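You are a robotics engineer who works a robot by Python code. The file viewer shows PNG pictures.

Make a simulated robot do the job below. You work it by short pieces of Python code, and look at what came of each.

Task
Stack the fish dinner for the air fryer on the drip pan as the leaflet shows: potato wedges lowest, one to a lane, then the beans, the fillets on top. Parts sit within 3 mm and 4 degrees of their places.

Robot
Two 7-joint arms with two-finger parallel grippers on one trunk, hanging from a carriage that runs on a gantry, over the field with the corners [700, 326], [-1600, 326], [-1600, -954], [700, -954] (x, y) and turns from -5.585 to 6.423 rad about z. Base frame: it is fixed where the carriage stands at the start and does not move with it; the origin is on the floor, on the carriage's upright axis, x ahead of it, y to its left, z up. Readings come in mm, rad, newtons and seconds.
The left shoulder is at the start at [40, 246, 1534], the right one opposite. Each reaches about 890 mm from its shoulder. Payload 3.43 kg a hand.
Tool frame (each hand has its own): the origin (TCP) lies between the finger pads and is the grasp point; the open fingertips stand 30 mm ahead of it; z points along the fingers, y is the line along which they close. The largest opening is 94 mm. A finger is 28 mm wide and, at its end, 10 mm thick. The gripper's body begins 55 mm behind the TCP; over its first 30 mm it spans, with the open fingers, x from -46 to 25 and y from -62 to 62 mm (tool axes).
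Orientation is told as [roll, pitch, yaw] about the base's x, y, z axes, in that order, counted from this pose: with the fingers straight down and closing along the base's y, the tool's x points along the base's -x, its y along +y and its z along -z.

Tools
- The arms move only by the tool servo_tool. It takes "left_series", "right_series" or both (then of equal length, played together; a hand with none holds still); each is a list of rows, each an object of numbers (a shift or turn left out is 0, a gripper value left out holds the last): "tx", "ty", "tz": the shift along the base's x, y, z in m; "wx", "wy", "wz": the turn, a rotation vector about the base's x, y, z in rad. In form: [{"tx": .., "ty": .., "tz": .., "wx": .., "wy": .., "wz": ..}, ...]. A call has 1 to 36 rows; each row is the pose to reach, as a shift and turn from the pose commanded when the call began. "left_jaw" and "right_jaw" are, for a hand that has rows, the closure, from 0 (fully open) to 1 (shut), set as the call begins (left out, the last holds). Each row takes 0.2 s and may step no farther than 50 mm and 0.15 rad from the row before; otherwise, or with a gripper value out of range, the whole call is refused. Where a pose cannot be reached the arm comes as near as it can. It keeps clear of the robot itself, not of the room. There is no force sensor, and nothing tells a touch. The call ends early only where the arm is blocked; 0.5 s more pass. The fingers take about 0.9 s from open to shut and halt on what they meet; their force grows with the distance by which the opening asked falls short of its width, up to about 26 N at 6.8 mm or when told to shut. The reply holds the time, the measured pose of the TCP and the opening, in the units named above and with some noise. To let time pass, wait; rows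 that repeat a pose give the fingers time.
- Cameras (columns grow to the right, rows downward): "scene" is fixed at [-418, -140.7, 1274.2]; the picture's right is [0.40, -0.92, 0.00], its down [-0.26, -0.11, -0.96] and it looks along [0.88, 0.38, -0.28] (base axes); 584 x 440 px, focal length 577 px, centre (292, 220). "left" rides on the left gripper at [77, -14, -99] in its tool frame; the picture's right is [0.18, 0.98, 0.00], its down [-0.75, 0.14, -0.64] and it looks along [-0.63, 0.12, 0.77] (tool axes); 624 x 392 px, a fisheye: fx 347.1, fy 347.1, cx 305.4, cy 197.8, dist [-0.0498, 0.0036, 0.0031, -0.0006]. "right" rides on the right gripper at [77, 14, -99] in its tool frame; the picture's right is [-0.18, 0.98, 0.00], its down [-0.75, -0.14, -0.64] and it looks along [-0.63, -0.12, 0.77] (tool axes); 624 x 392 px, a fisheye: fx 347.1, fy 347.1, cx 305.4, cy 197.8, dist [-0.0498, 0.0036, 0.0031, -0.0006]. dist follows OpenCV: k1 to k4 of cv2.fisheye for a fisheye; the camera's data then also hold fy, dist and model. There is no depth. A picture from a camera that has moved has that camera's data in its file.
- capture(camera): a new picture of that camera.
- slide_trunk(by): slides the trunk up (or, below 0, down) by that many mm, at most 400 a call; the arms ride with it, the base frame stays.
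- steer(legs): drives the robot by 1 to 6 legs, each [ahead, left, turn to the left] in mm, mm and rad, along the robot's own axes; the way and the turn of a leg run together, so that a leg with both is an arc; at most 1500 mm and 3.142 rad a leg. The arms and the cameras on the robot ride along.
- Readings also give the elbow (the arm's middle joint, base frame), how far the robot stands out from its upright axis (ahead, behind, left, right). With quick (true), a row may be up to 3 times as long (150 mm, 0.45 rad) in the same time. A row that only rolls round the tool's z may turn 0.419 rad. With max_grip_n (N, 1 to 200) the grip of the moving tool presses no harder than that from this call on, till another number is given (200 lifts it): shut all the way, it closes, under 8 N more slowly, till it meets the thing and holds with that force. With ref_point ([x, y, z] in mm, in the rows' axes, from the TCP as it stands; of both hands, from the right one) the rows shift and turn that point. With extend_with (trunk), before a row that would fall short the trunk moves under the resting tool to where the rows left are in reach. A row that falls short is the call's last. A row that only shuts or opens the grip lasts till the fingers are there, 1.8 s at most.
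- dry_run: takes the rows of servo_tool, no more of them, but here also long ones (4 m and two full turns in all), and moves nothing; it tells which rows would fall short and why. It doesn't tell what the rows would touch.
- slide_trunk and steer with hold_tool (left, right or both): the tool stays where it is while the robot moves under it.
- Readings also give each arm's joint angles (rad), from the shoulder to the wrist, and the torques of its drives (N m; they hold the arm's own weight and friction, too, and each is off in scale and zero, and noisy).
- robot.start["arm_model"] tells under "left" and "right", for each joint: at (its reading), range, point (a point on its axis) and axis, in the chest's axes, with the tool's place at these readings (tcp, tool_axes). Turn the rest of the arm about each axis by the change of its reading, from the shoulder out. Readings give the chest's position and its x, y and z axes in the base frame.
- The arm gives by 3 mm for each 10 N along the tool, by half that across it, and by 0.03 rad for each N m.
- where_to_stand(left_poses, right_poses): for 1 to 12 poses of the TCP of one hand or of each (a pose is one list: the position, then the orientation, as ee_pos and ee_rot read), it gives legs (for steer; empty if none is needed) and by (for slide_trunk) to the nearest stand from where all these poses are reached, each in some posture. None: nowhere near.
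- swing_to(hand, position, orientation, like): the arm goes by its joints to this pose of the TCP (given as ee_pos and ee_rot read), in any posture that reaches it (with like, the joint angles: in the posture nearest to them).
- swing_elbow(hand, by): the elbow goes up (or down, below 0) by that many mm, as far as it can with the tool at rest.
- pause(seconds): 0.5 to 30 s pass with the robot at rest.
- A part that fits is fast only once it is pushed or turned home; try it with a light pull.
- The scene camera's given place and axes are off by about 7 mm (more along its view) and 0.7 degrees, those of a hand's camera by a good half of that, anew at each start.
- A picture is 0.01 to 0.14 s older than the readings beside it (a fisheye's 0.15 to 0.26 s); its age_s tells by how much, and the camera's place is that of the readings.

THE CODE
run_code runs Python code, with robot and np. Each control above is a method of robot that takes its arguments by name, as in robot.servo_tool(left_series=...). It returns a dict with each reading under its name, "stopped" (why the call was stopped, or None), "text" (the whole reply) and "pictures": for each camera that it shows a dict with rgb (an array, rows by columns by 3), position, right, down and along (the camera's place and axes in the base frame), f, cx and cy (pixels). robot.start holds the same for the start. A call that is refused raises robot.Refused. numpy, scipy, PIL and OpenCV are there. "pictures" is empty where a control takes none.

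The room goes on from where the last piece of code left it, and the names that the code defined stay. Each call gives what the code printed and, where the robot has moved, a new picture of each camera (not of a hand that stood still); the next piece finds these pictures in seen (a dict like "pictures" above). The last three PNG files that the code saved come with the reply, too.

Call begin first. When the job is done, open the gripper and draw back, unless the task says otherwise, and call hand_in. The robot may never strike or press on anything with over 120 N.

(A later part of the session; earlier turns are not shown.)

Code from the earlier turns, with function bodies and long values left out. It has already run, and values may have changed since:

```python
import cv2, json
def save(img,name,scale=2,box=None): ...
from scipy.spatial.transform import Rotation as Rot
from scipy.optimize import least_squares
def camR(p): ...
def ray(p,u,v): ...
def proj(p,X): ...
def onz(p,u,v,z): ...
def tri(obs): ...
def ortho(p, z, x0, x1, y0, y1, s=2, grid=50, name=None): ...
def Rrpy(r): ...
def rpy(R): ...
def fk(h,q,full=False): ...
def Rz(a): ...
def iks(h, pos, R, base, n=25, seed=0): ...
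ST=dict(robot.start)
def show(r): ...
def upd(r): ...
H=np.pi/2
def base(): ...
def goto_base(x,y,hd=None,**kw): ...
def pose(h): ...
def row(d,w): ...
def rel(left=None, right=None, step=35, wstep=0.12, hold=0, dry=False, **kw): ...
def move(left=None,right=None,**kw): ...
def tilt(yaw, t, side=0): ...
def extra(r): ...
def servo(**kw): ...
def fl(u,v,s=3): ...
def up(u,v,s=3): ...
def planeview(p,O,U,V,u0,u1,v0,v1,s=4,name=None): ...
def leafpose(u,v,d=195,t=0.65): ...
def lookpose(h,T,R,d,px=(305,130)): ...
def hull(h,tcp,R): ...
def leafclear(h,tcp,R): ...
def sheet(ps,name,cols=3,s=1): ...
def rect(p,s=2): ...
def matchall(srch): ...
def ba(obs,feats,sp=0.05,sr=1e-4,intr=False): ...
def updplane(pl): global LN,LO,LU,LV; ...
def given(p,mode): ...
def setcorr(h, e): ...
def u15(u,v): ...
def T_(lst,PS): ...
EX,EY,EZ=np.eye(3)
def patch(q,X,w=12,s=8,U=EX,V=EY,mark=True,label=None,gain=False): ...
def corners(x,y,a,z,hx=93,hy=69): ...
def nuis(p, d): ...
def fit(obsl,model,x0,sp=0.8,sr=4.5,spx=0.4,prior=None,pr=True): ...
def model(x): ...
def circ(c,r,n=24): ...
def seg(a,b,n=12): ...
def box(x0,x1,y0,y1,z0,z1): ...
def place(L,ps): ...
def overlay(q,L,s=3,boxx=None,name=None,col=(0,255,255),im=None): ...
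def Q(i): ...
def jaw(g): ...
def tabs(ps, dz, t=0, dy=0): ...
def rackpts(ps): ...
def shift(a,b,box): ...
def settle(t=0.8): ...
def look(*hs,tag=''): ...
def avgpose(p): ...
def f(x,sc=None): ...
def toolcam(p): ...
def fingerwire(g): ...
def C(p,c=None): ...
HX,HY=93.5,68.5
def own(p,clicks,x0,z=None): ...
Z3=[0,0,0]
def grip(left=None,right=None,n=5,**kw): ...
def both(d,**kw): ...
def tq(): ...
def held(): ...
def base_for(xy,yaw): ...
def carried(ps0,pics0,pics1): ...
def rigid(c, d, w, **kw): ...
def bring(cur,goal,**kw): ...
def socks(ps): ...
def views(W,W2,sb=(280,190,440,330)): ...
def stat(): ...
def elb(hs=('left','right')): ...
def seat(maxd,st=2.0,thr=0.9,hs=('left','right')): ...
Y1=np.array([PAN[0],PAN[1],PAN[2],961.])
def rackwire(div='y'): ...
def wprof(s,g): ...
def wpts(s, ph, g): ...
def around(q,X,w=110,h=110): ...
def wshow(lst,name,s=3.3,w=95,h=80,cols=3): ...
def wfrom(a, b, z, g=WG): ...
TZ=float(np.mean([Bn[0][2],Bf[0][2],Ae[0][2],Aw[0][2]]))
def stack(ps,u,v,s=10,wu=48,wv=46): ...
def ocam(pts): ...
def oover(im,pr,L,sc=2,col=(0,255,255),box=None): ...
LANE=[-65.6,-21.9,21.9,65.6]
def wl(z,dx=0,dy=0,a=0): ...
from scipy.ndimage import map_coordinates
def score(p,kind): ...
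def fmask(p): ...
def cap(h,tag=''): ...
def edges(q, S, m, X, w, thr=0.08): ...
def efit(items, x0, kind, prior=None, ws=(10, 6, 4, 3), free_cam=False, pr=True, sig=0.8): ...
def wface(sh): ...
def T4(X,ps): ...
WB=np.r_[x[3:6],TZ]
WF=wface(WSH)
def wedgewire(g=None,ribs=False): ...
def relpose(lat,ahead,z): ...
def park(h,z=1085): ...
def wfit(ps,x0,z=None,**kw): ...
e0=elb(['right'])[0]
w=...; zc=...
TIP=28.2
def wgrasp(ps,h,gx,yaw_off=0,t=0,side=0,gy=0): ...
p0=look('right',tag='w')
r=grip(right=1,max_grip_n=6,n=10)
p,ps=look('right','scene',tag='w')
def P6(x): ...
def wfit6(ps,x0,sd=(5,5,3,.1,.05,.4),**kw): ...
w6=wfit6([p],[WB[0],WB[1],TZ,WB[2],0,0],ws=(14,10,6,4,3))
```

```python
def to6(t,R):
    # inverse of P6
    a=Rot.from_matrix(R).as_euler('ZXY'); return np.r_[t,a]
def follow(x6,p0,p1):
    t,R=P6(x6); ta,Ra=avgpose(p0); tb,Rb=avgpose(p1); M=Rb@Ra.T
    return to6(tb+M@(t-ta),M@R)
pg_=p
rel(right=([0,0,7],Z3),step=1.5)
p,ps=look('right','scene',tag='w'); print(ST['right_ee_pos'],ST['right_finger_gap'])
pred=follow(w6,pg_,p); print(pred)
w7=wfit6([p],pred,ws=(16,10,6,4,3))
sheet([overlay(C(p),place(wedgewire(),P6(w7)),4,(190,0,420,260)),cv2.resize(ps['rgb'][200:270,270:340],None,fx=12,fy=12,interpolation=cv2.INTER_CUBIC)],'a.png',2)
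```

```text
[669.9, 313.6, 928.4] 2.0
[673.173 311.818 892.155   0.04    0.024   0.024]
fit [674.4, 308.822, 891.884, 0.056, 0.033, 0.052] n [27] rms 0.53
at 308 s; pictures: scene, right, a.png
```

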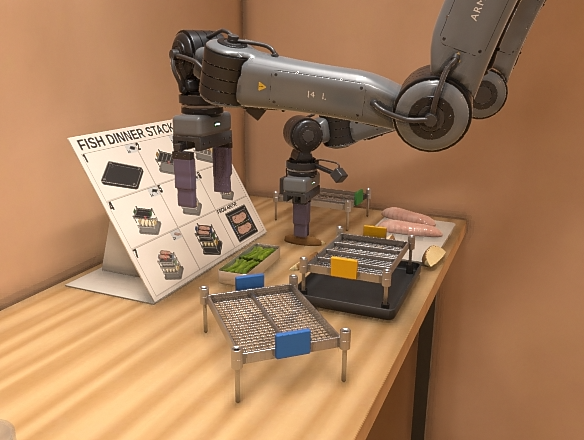

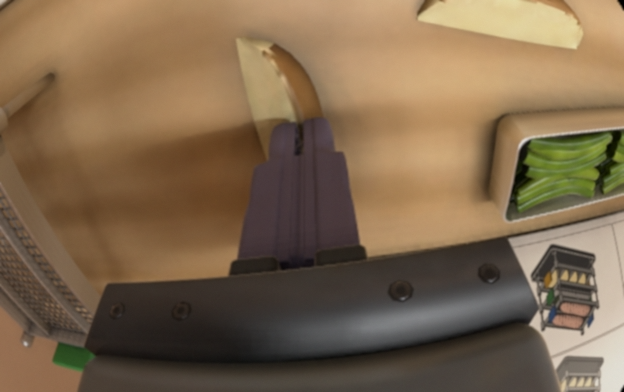

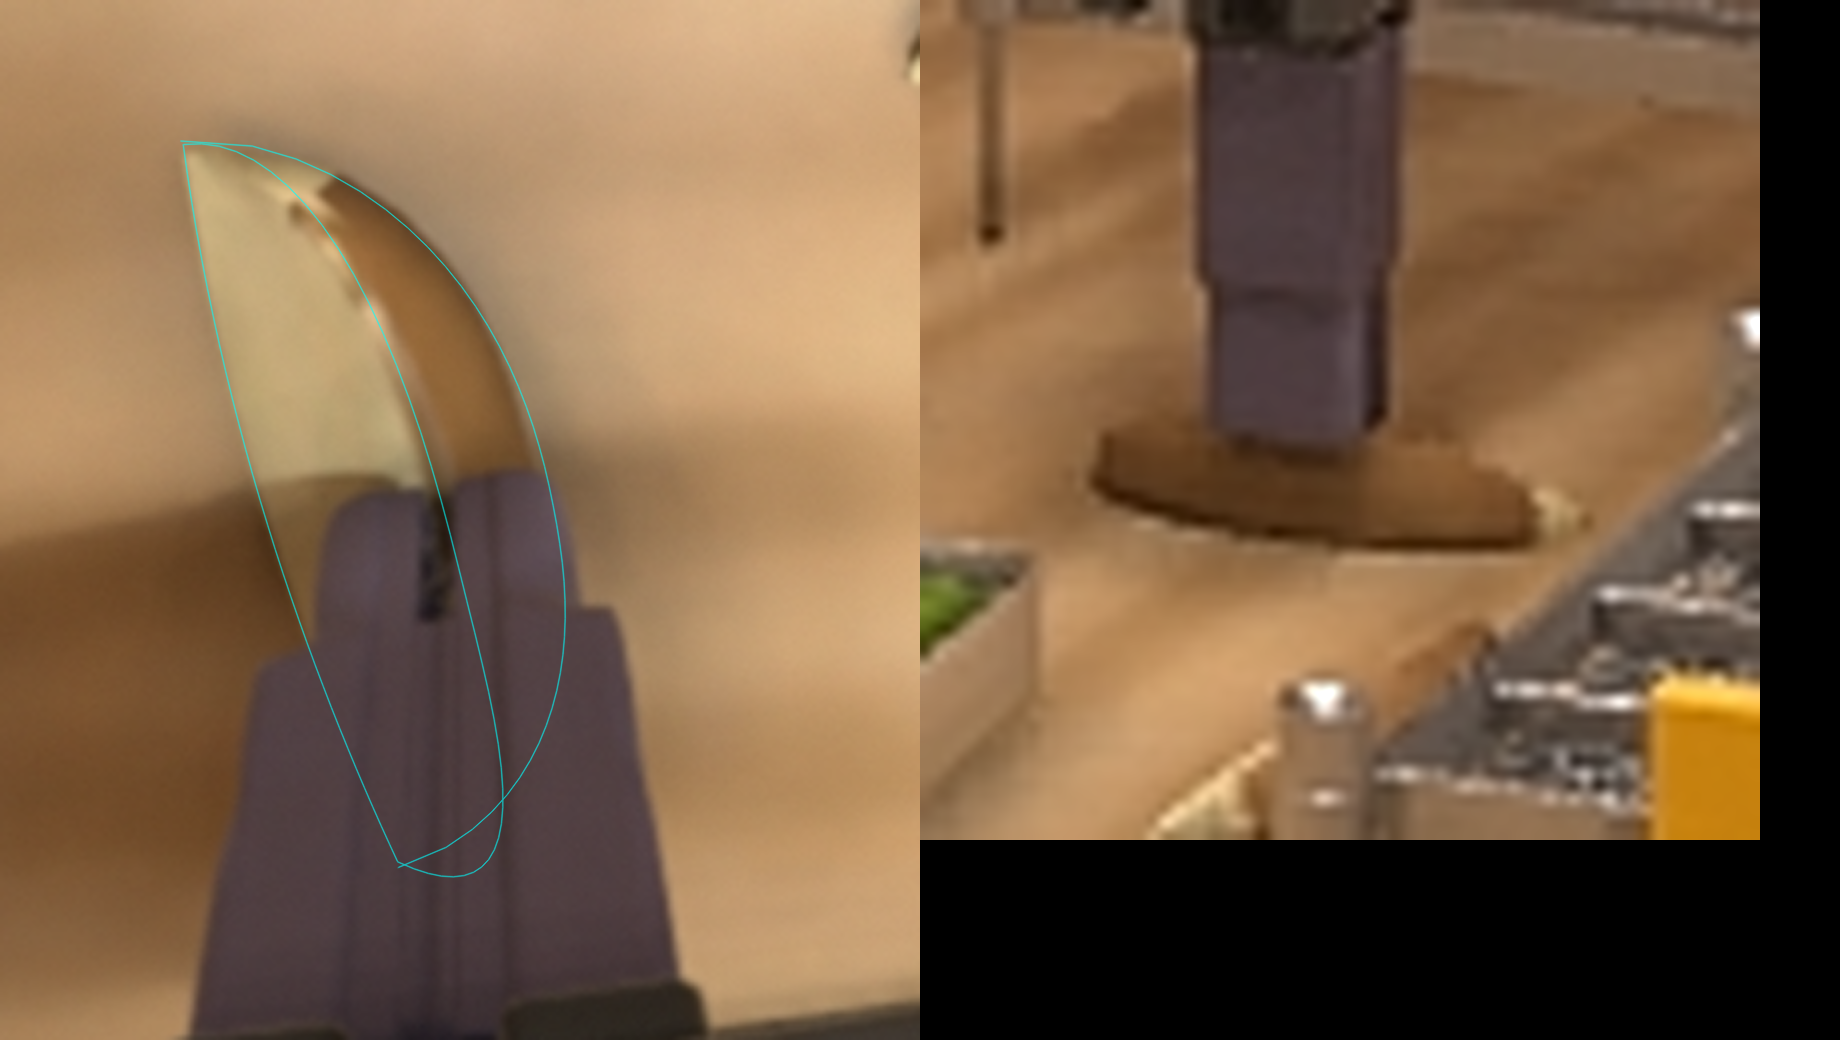

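```python
rel(right=([0,0,15],Z3),step=8); grip(right=jaw(48),n=5)
p=look('right',tag='w'); WB=wfit([p],WB); print(ST['right_ee_pos'],ST['right_ee_rot'])
def goto_avg(h,p,goal,**kw):
    t,R=avgpose(p); return rel(**{h:(goal[0]-t,Rot.from_matrix(goal[1]@R.T).as_rotvec())},**kw)
goto_avg('right',p,wgrasp(WB,3,-0.5),step=10)
p=look('right',tag='w'); print(avgpose(p)[0],ST['right_ee_rot'],elb(['right'])); WB=wfit([p],WB)
goto_avg('right',p,wgrasp(WB,-1.5,-0.5),step=2)
p=look('right',tag='w'); print(avgpose(p)[0],ST['right_ee_rot'],elb(['right']))
r=grip(right=1,max_grip_n=6,n=10)
pg_,ps=look('right','scene',tag='w'); print(avgpose(pg_)[0],ST['right_finger_gap'],elb(['right']))
w6=wfit6([pg_],[WB[0],WB[1],TZ,WB[2],0,0],sd=(5,5,.5,.1,.02,.3))
rel(right=([0,0,8],Z3),step=1)
p,ps=look('right','scene',tag='w'); print(ST['right_ee_pos'],ST['right_finger_gap'])
pred=follow(w6,pg_,p); print(pred)
w7=wfit6([p],pred,ws=(16,10,6,4,3))
sheet([overlay(C(p),place(wedgewire(),P6(pred)),4,(190,0,420,260)),cv2.resize(ps['rgb'][200:270,270:340],None,fx=12,fy=12,interpolation=cv2.INTER_CUBIC)],'a.png',2)
```

```text
fit [676.767, 310.61, 0.041] n [51] rms 0.51
[671.1, 311.7, 940.6] [0.002, -0.003, 1.608]
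[675.333 311.218 913.323] [0.003, 0.0, 1.618] [8.99]
fit [676.137, 310.589, 0.047] n [54] rms 0.61
[675.411 310.008 910.318] [0.002, -0.002, 1.618] [8.44]
[675.708 310.388 910.225] 30.6 [8.03]
fit [675.307, 310.371, 882.619, 0.049, 0.008, -0.012] n [41] rms 0.49
[675.4, 310.6, 916.1] 30.6
[675.387 310.571 888.752   0.048   0.008  -0.012]
fit [675.52, 309.855, 889.194, 0.055, 0.018, -0.016] n [39] rms 0.62
at 322 s; pictures: scene, right, a.png
```

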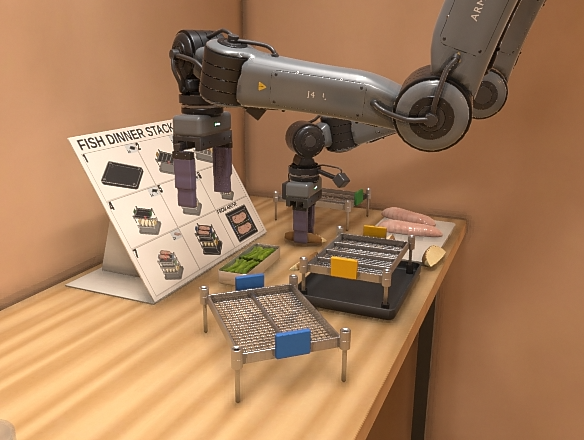

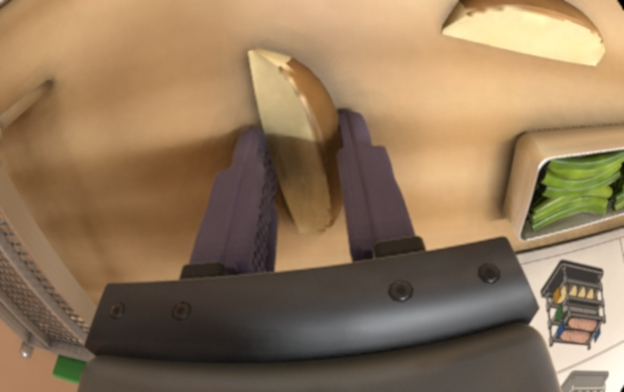

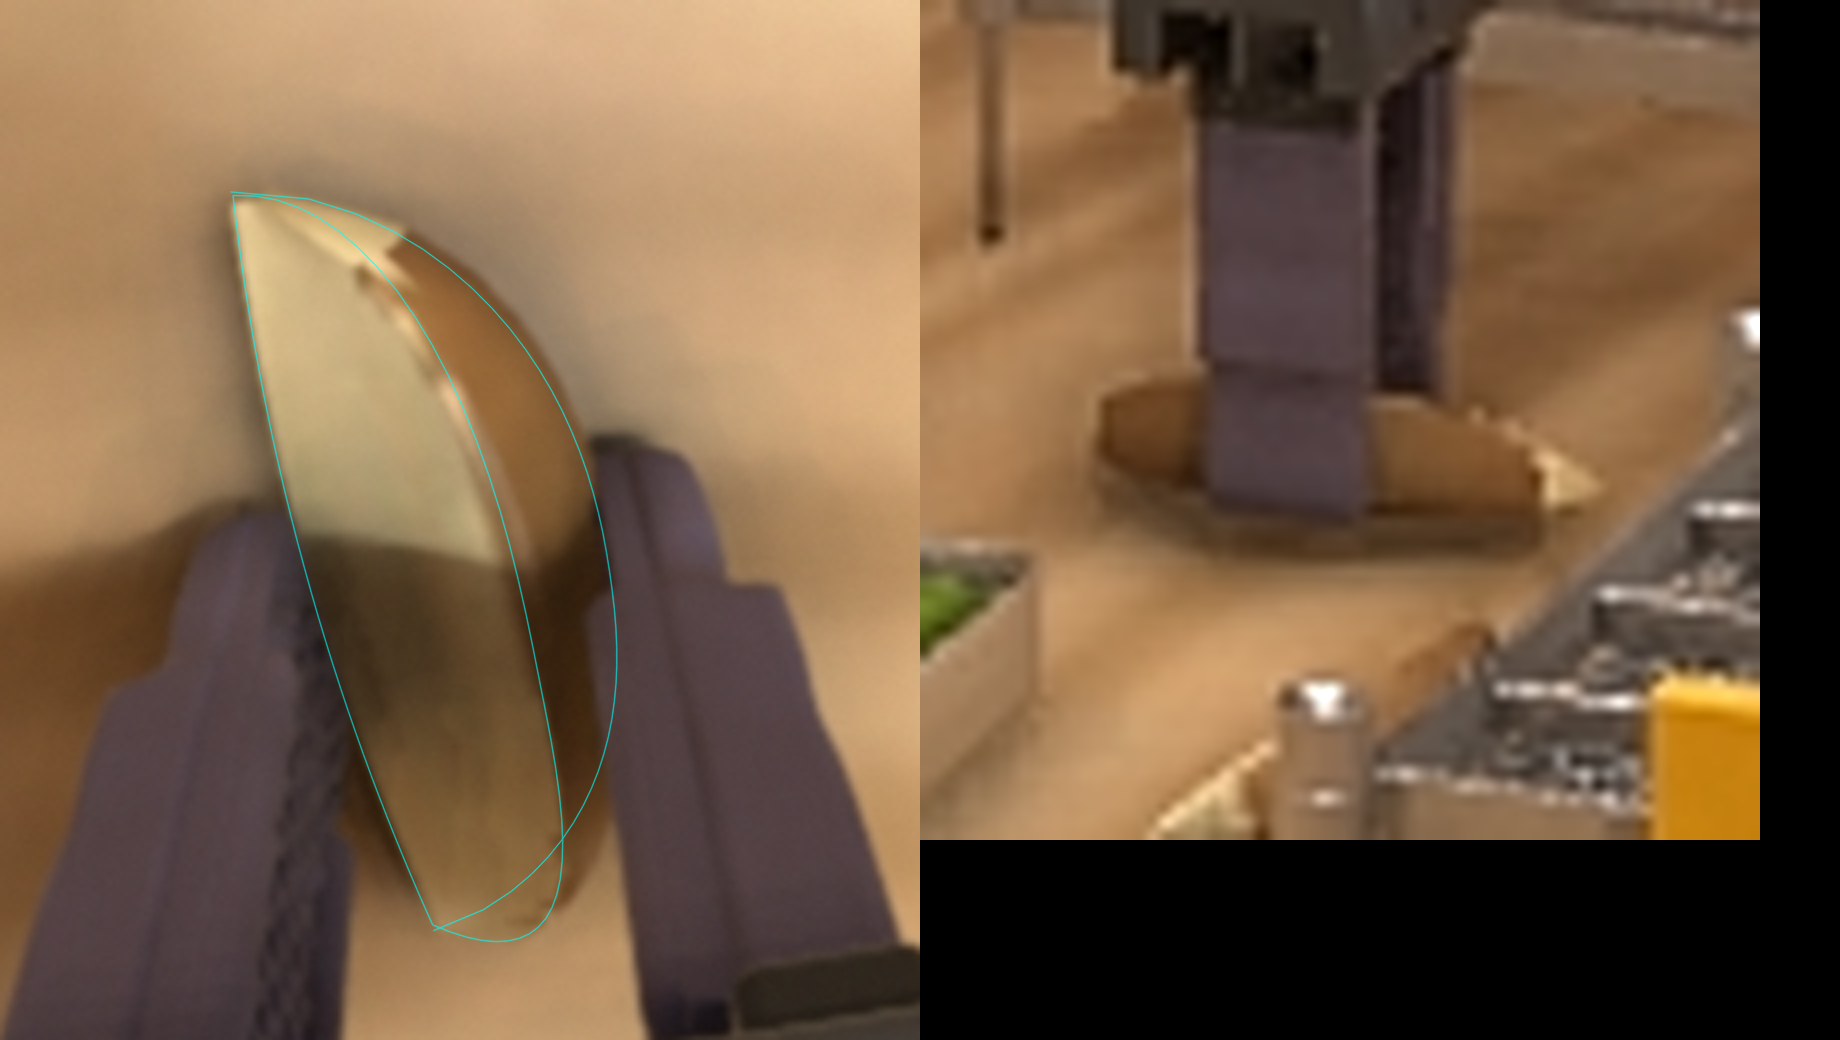

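```python
settle(15); p2=look('right',tag='w'); print(ST['right_finger_gap'],shift(p,p2,(245,40,330,115)))
if ST['right_finger_gap']>29:
    rel(right=([0,0,98],Z3),step=10); print(ST['right_finger_gap'])
    def rk(ps,x,y,z=0): return T4(np.array([x,y,z],float),ps)
    t,_=pose('right'); g=rk(Y1,LANE[0]+3,0); bx,by,bh,_=base()
    r=goto_base(bx+g[0]-t[0],by+g[1]-t[1]); show(r)
    p=look('right',tag='w'); pred=follow(w6,pg_,p); print(pred)
    w7=wfit6([p],pred,sd=(3,3,.5,.1,.02,.1))
    overlay(C(p),place(wedgewire(),P6(pred))+place(rackwire(),Y1),3,(0,0,624,290),'a.png')
```

```text
30.7 [-0.226  0.623]
30.7
t 342.8 stop None
left [80.2, 152.3, 1084.9] [0.001, 0.002, 1.57] gap 93.8 elb [89.8, -191.4, 1211.7] q [0.229, -0.15, 0.173, 1.62, -0.642, -1.883, 0.482]
right [422.6, 124.2, 1014.6] [-0.001, -0.001, 1.621] gap 30.7 elb [510.9, -220.5, 1202.6] q [0.136, -0.07, -0.136, 1.518, -0.496, -1.676, 0.588]
[292.3, -339.9, 1.576] [292.9, -337.2, 1532.1] [542.0, 94.0, 311.0, 307.0]
[421.62  123.781 987.668   0.05    0.009  -0.013]
fit [421.646, 123.629, 987.735, 0.066, 0.017, -0.014] n [39] rms 0.46
at 344 s; pictures: scene, right, left, a.png
```

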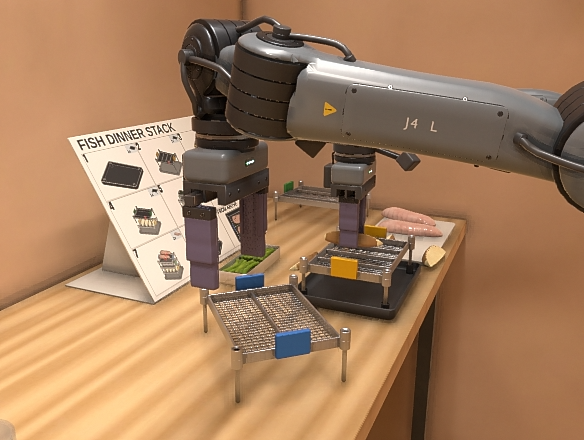

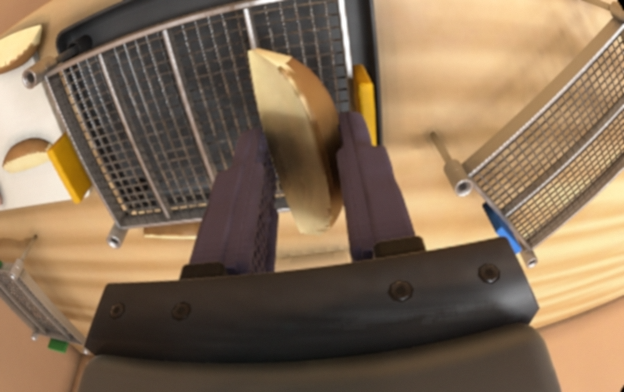

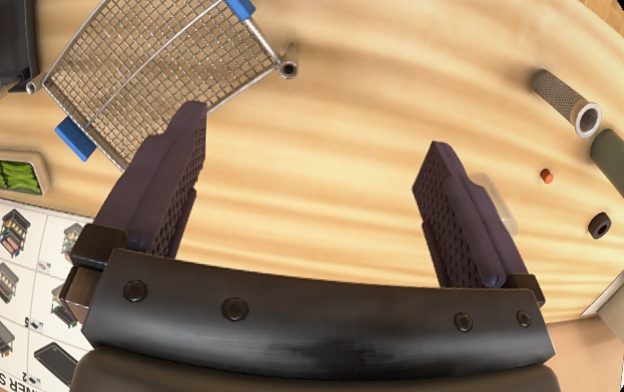

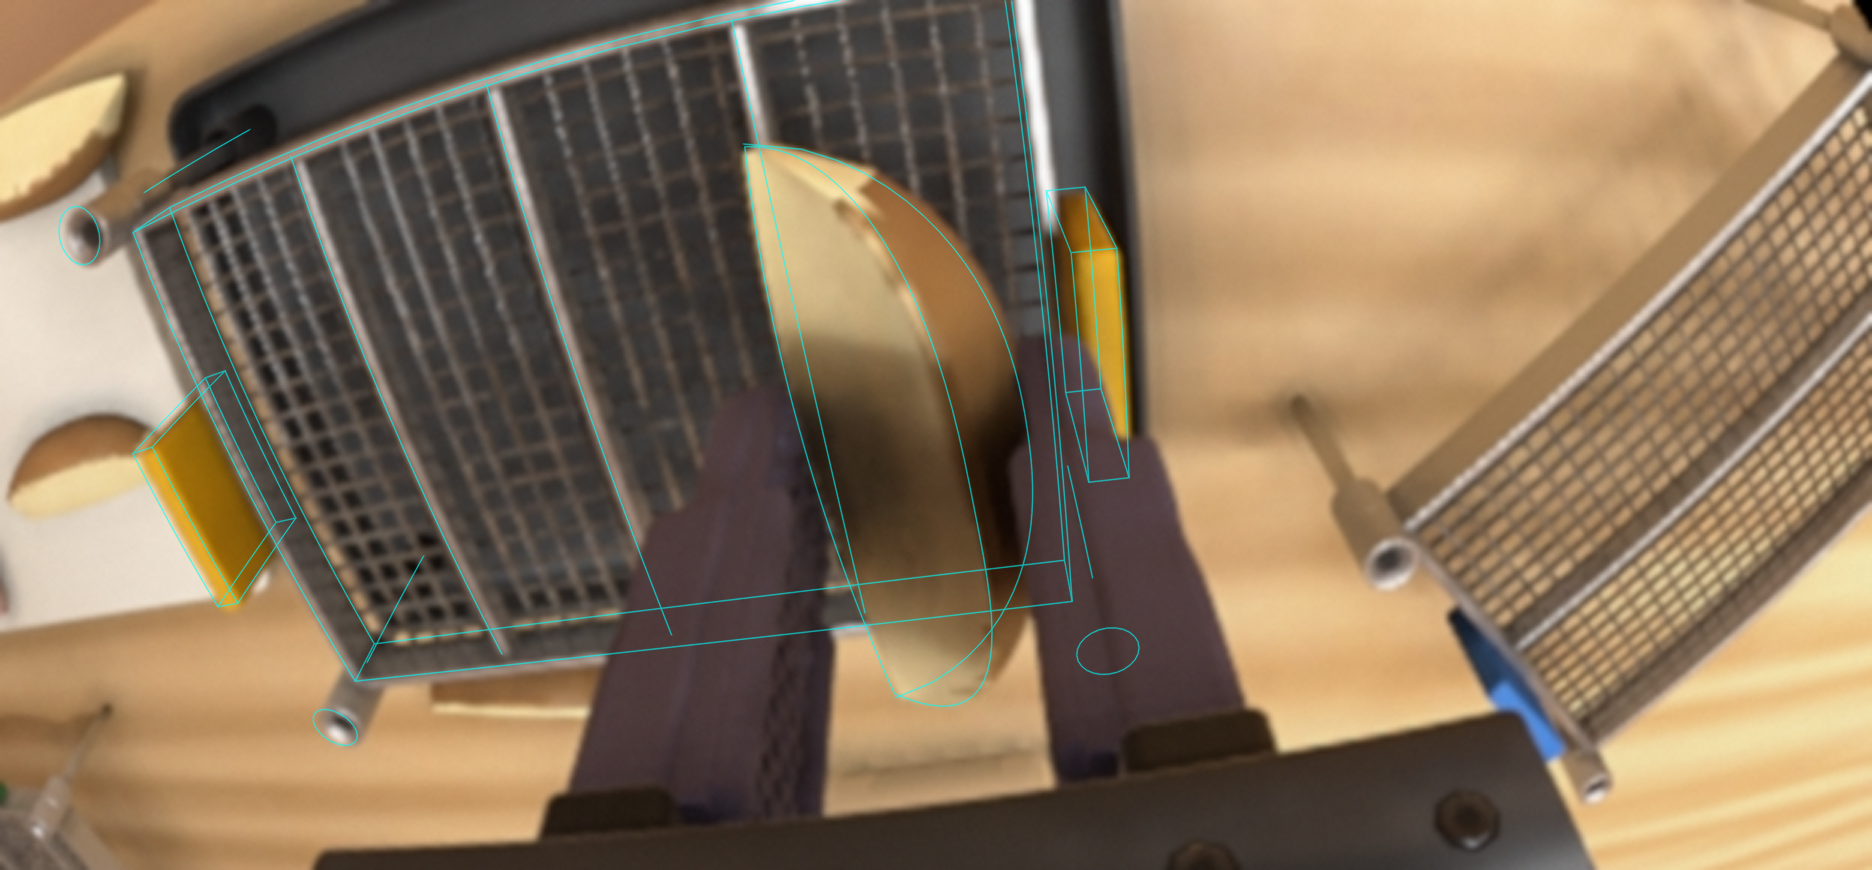

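```python
def ridgefit(p,ps,div='y',pr=True,excl=None):
    # bright tops of the dividers and the frame -> x, y, yaw of the rack at a known height
    q=C(p); g=cv2.GaussianBlur(p['rgb'].astype(np.float32),(0,0),.6)[...,2]; m=fmask(p).copy()
    for X in (excl or []): cv2.fillConvexPoly(m,cv2.convexHull(np.round(proj(q,X)).astype(np.int32)),0)
    m=cv2.erode(m,np.ones((5,5),np.uint8),borderValue=0)
    segs=[]
    for y in np.arange(-50,51,20):
        for x,z in ([(a,-14) for a in(-43.75,0,43.75)] if div=='y' else [])+[(-88.9,-10),(88.9,-10)]:
            if abs(x)>80 and abs(y)<35: continue
            segs.append((np.array([x,y,z]),EY,EX))
    for x in np.arange(-76,77,21.7):
        for y,z in [(-63.9,-10),(63.9,-10)]+{'y':[],'b':[(0,-14)],'g':[(-GD,-14),(GD,-14)]}[div]: segs.append((np.array([x,y,z]),EX,EY))
    ps=np.array(ps,float)
    for it in range(2):
        A=[];b=[]
        for c,t,n in segs:
            k=np.arange(-4.5,4.51,.15); X=c+np.linspace(-7,7,15)[:,None,None]*t+k[None,:,None]*n; uv=proj(q,T4(X,ps))
            if (map_coordinates(m,[uv[...,1],uv[...,0]],order=0,cval=0)==0).any(): continue
            v=map_coordinates(g,[uv[...,1],uv[...,0]],order=1).mean(0); j=v.argmax()
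            if j<8 or j>len(k)-9: continue
            lo=max(v[:j].min(),v[j:].min())
            if v[j]-lo<18: continue
            ww=np.clip(v-(lo+v[j])/2,0,None)*(np.abs(k-k[j])<2.5); off=(ww*k).sum()/ww.sum()
            A.append([n[0],n[1],n[1]*c[0]-n[0]*c[1]]); b.append(off)
        A=np.array(A);b=np.array(b); s=least_squares(lambda x:np.r_[(A@x-b)/.3,x/[3,3,.03]],np.zeros(3),loss='soft_l1',x_scale=[1,1,.01]); x=s.x
        ps=ps+np.r_[(Rz(ps[2])@[x[0],x[1],0])[:2],x[2],0]
    if pr: print('rack',ps.round(3),'n',int(A[:,0].sum()),int(A[:,1].sum()),'rms',np.sqrt(np.mean((A@x-b)**2)).round(2))
    return ps
GD=33
def whull(x6):
    t,R=P6(x6); return np.vstack(wedgewire())@R.T+t
def inrack(ps,X): return Rz(ps[2]).T@(np.array(X)-[ps[0],ps[1],ps[3]])
def wstate(p):
    pred=follow(w6,pg_,p); w=wfit6([p],pred,sd=(2,2,.4,.05,.015,.05)); Yr=ridgefit(p,Y1,excl=[whull(w)])
    t,R=avgpose(p); print('wedge in rack',inrack(Yr,w[:3]).round(2),'yaw',round(w[3]-Yr[2],3),'tcp',inrack(Yr,t).round(2),'gap',p['gap'])
    return w,Yr
def wsteer(p,w,Yr,x,y,ztcp,yaw=-0.008,**kw):
    t,R=avgpose(p); g=rk(Yr,x,y,0); d=np.r_[(g-w[:3])[:2],Y1[3]+ztcp-t[2]]
    return rel(right=(d,[0,0,Yr[2]+yaw-w[3]]),**kw)
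w,Yr=wstate(p)
wsteer(p,w,Yr,LANE[0]+3.1,0,TIP+12,step=6)
p=look('right',tag='w'); w,Yr=wstate(p)
wsteer(p,w,Yr,LANE[0]+3.1,0,TIP+12)
e0=elb(['right'])
rel(right=([0,0,-12],Z3),step=3)
p=look('right',tag='w'); w,Yr=wstate(p); print(elb(['right'])-e0,ST['right_ee_rot'])
overlay(C(p),place(wedgewire(),P6(w))+place(rackwire(),Yr),5,(170,0,460,270),'a.png'); save(p,'b.png',10,(300,60,410,180))
```

```text
fit [421.65, 123.666, 987.728, 0.065, 0.015, -0.017] n [37] rms 0.42
rack [484.727 126.682   0.014 961.   ] n 12 6 rms 0.34
wedge in rack [-63.11  -2.11  26.73] yaw 0.051 tcp [-62.77  -2.    54.27] gap 30.7
fit [420.773, 125.582, 973.58, 0.0, 0.011, -0.025] n [40] rms 0.52
rack [483.234 126.216   0.014 961.   ] n 9 6 rms 0.39
wedge in rack [-62.46   0.25  12.58] yaw -0.014 tcp [-62.26   0.28  40.15] gap 30.7
fit [422.027, 125.087, 961.611, 0.007, 0.012, -0.013] n [44] rms 0.57
rack [483.65  126.273   0.014 961.   ] n 9 7 rms 0.44
wedge in rack [-61.63  -0.35   0.61] yaw -0.006 tcp [-61.35   0.35  28.18] gap 30.7
[-0.09] [0.0, 0.001, 1.563]
at 348 s; pictures: scene, right, a.png, b.png
```

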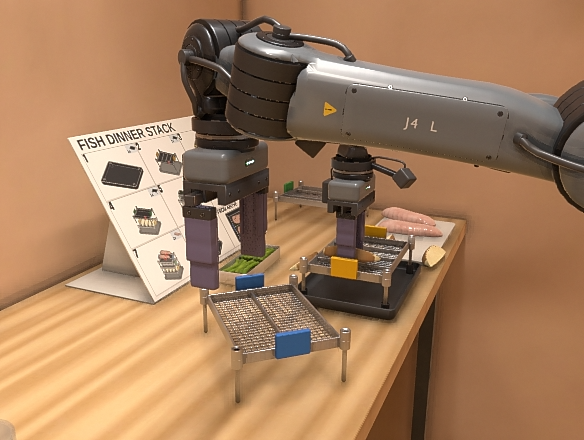

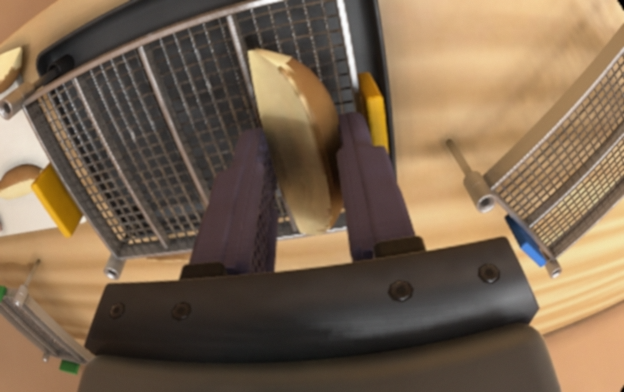

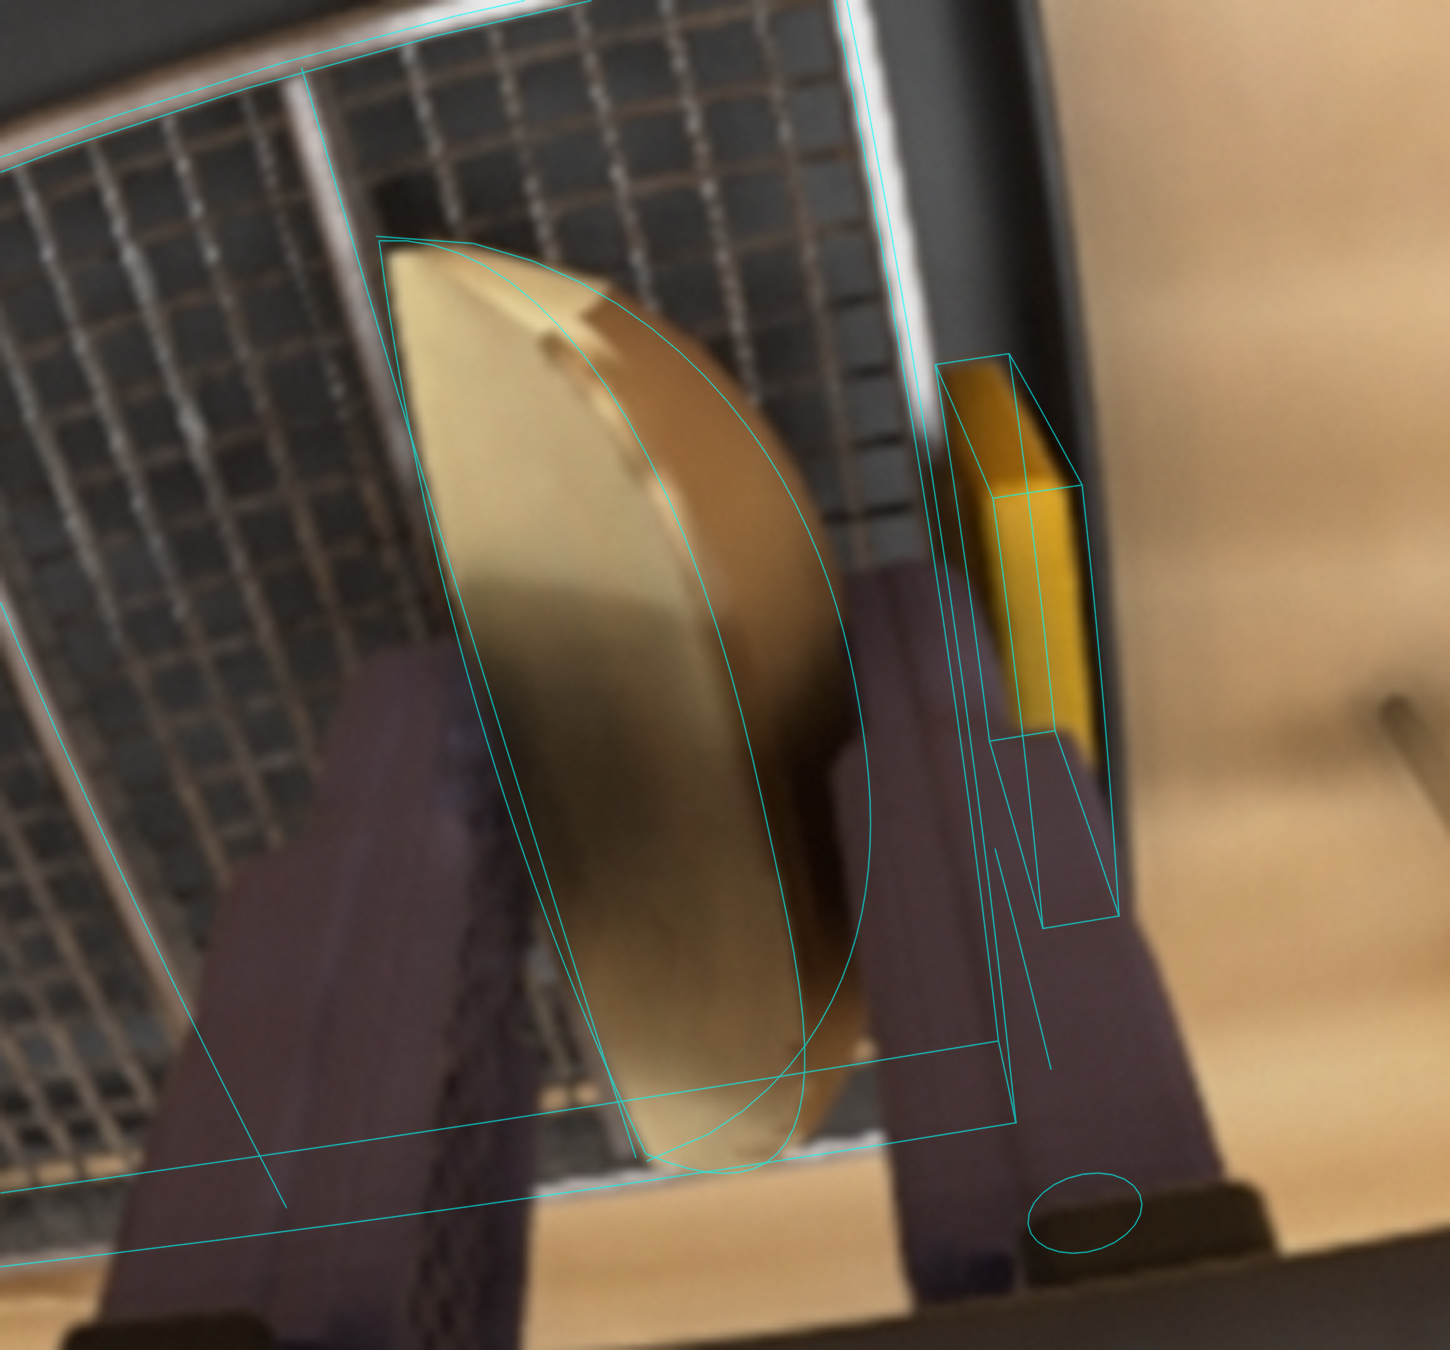

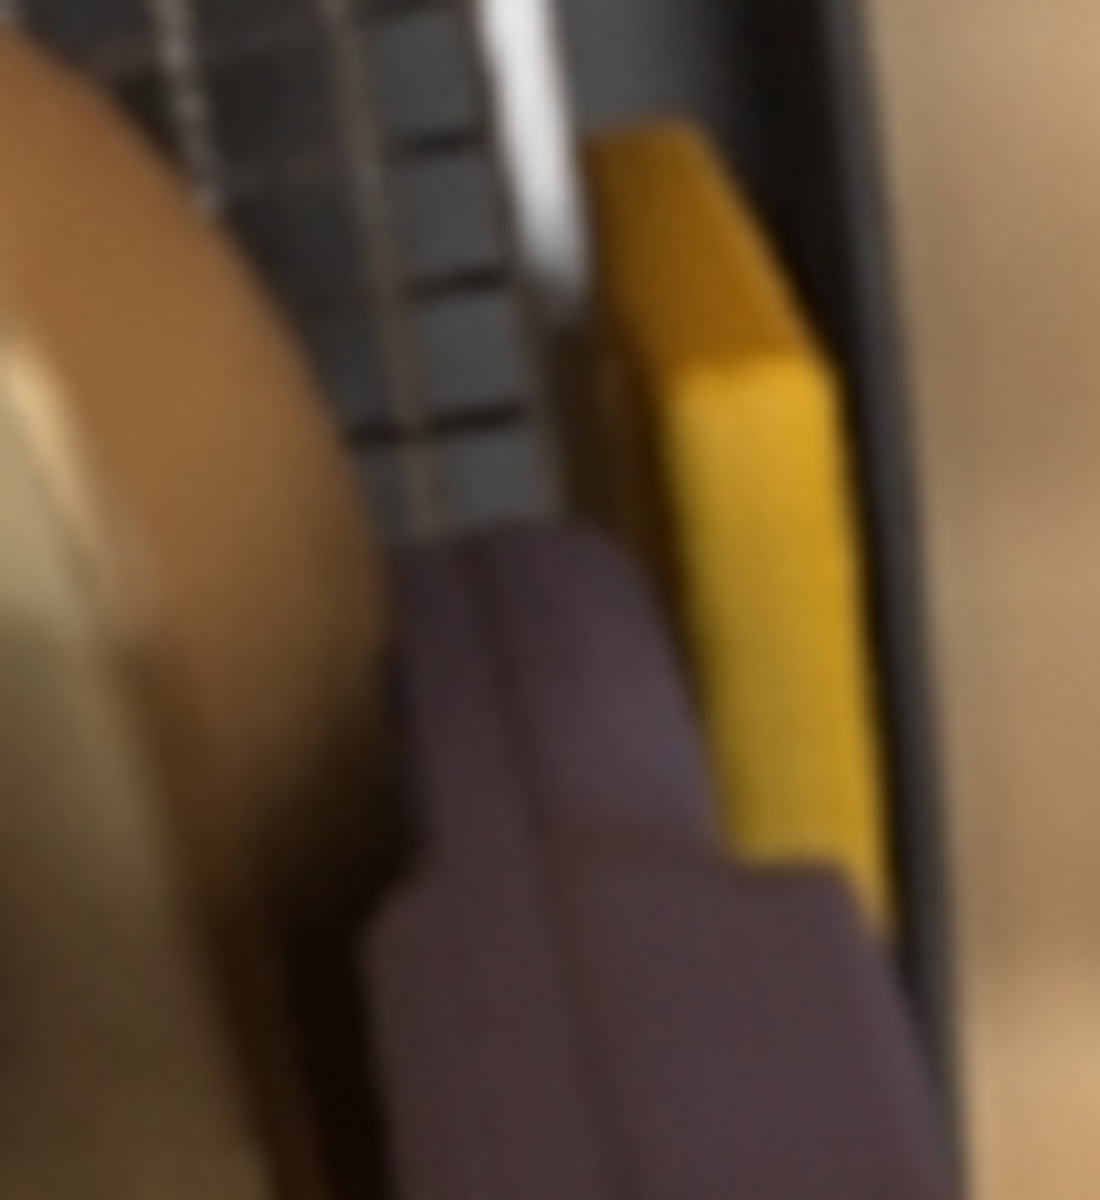

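```python
rel(right=([-0.2,0.3,-8.8],Z3),step=2.5)
p=look('right',tag='w'); w,Yr=wstate(p); print(elb(['right'])-e0)
r=grip(right=jaw(34.5),n=6); print(r['right_finger_gap'],r['right_ee_pos'])
rel(right=([0,0,30],Z3),step=6); grip(right=jaw(70),n=4)
p=look('right',tag='w')
MZ=-22.5
Yr=ridgefit(p,Y1,excl=[whull([*rk(Y1,LANE[0]+2,0,MZ),0,0,0])])
wl1=wfit([p],[*rk(Yr,LANE[0]+3,0)[:2],Yr[2],Y1[3]+MZ],ws=(14,10,6,4,3)); print(inrack(Yr,[*wl1[:2],wl1[3]]),wl1[2]-Yr[2])
overlay(C(p),place(wedgewire(),wl1)+place(rackwire(),Yr),5,(150,0,460,270),'a.png');
```

```text
fit [423.595, 124.839, 952.743, 0.004, 0.013, -0.05] n [40] rms 0.53
rack [484.898 125.073   0.017 961.   ] n 10 7 rms 0.57
wedge in rack [-61.3    0.8   -8.26] yaw -0.013 tcp [-61.27   0.28  19.25] gap 30.7
[-0.02]
34.3 [423.5, 125.1, 980.7]
rack [483.332 125.313   0.024 961.   ] n 9 8 rms 0.64
fit [421.937, 127.525, 0.023] n [51] rms 0.61
[-61.325   3.666 -22.5  ] -0.001155641543426244
at 355 s; pictures: scene, right, a.png
```

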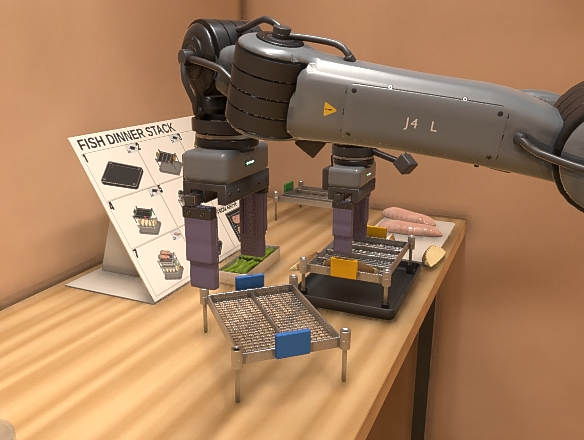

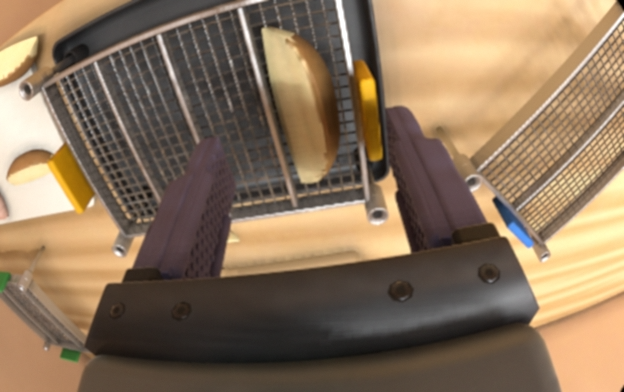

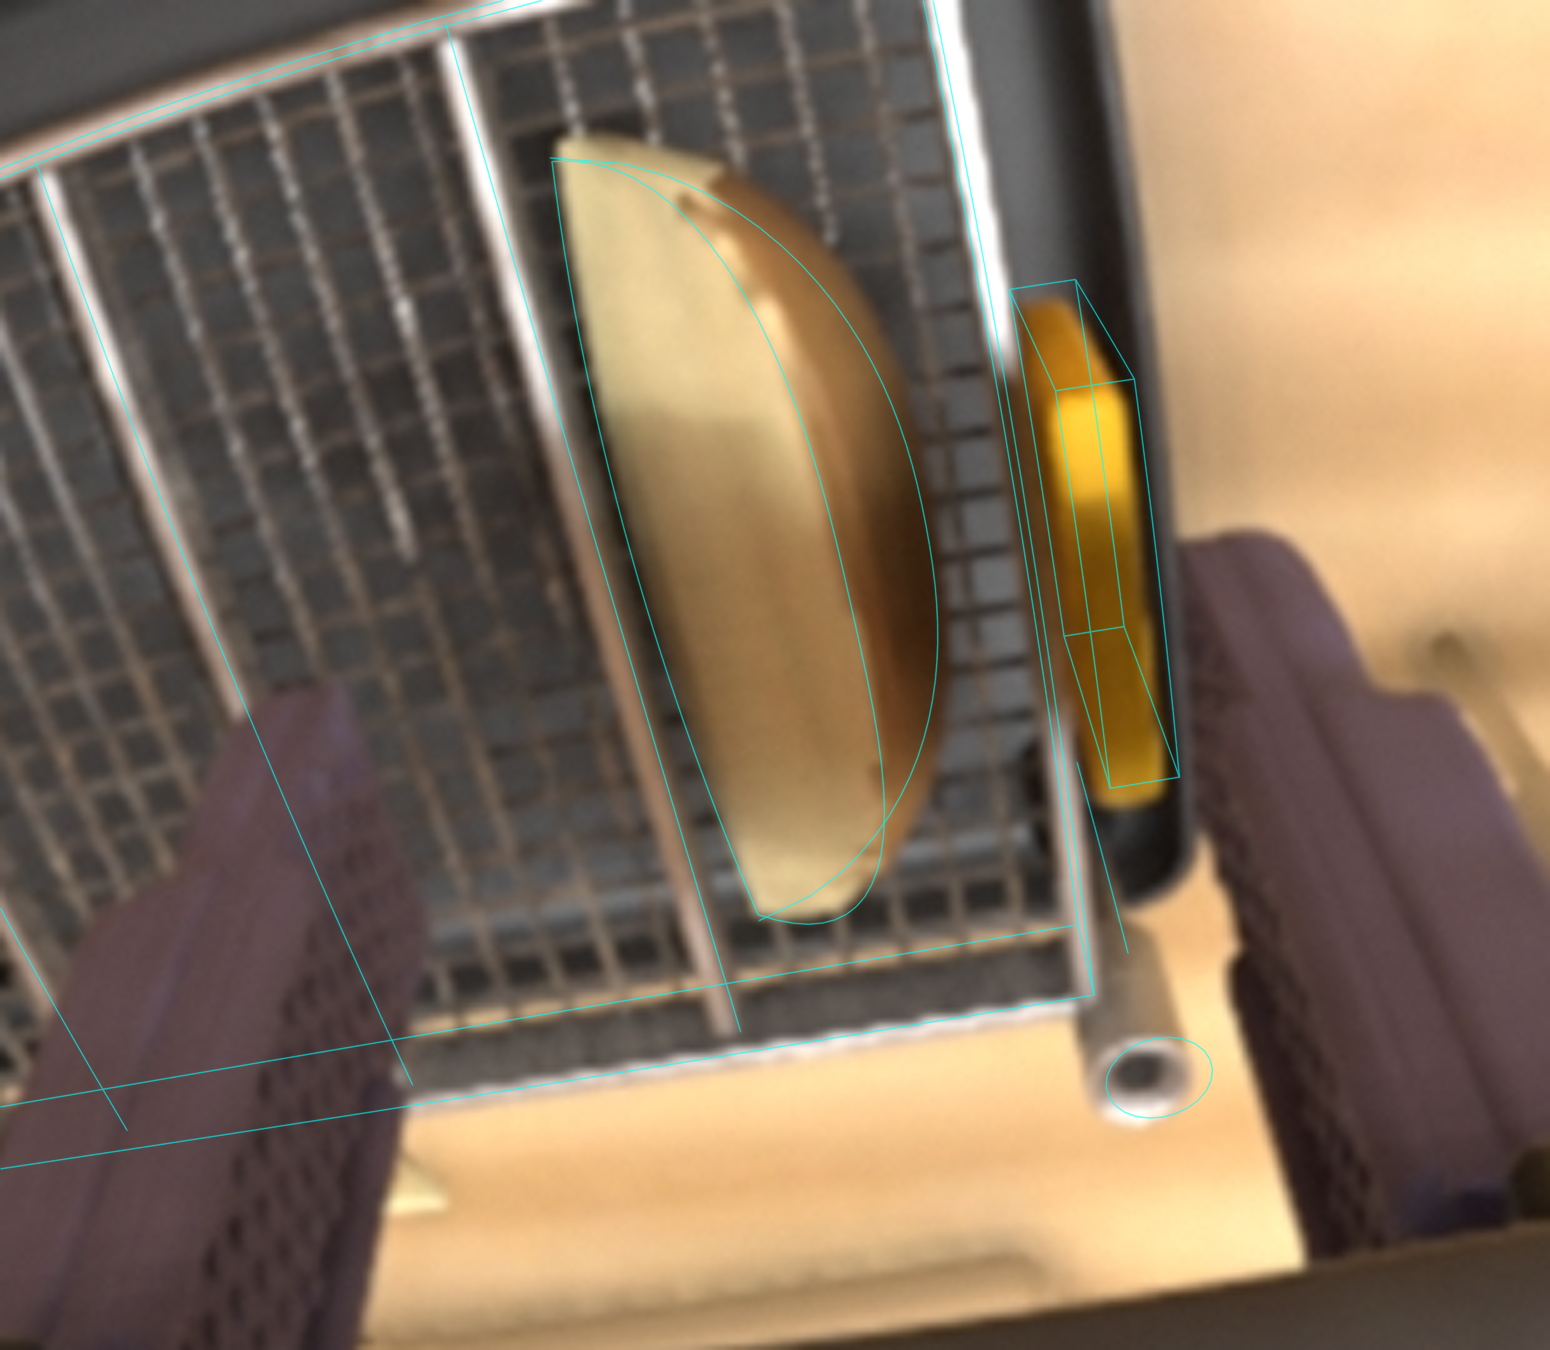

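```python
r=move(right=park('right'),left=park('left'),right_jaw=0)
r=goto_base(590,-390,H)
RP=[]
for pos,R in [([500,120,1075],tilt(H,-0.15)),([440,95,1020],tilt(H,-0.15)),([535,95,1020],tilt(H+0.1,-0.15)),([450,125,1030],tilt(H-0.15,-0.25))]:
    r=move(left=(pos,R)); RP.append(look('left',tag='y1')); print(r['left_ee_pos'],r['left_elbow'])
for p in RP: ridgefit(p,Y1,excl=[whull([*rk(Y1,LANE[0]+2,0,MZ),0,0,0])])
sheet([overlay(C(p),place(rackwire(),Y1),1.5) for p in RP],'a.png',2)
cy=corners(*Y1,HX,HY)
sheet([patch(C(p),X,label=f"{p['id']} {k}") for k,X in enumerate(cy) for p in RP],'b.png',4,1.3)
```

```text
[500.0, 119.2, 1075.6] [414.7, -193.6, 1238.1]
[439.9, 93.6, 1020.6] [381.1, -227.2, 1216.6]
[534.4, 93.7, 1019.6] [406.7, -219.9, 1227.2]
>> left hand out of reach, approached as far as the arm can: row 3 (row 3: the arm would meet the robot's body; short by 9.0 mm and 0.035 rad)
[457.7, 122.4, 1027.0] [388.7, -183.2, 1234.1]
rack [484.659 126.296   0.011 961.   ] n 14 12 rms 0.24
rack [484.563 125.225   0.014 961.   ] n 11 13 rms 0.82
rack [485.113 125.533   0.012 961.   ] n 15 10 rms 0.46
rack [484.946 125.856   0.013 961.   ] n 10 13 rms 1.22
at 367 s; pictures: scene, right, left, a.png, b.png
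```

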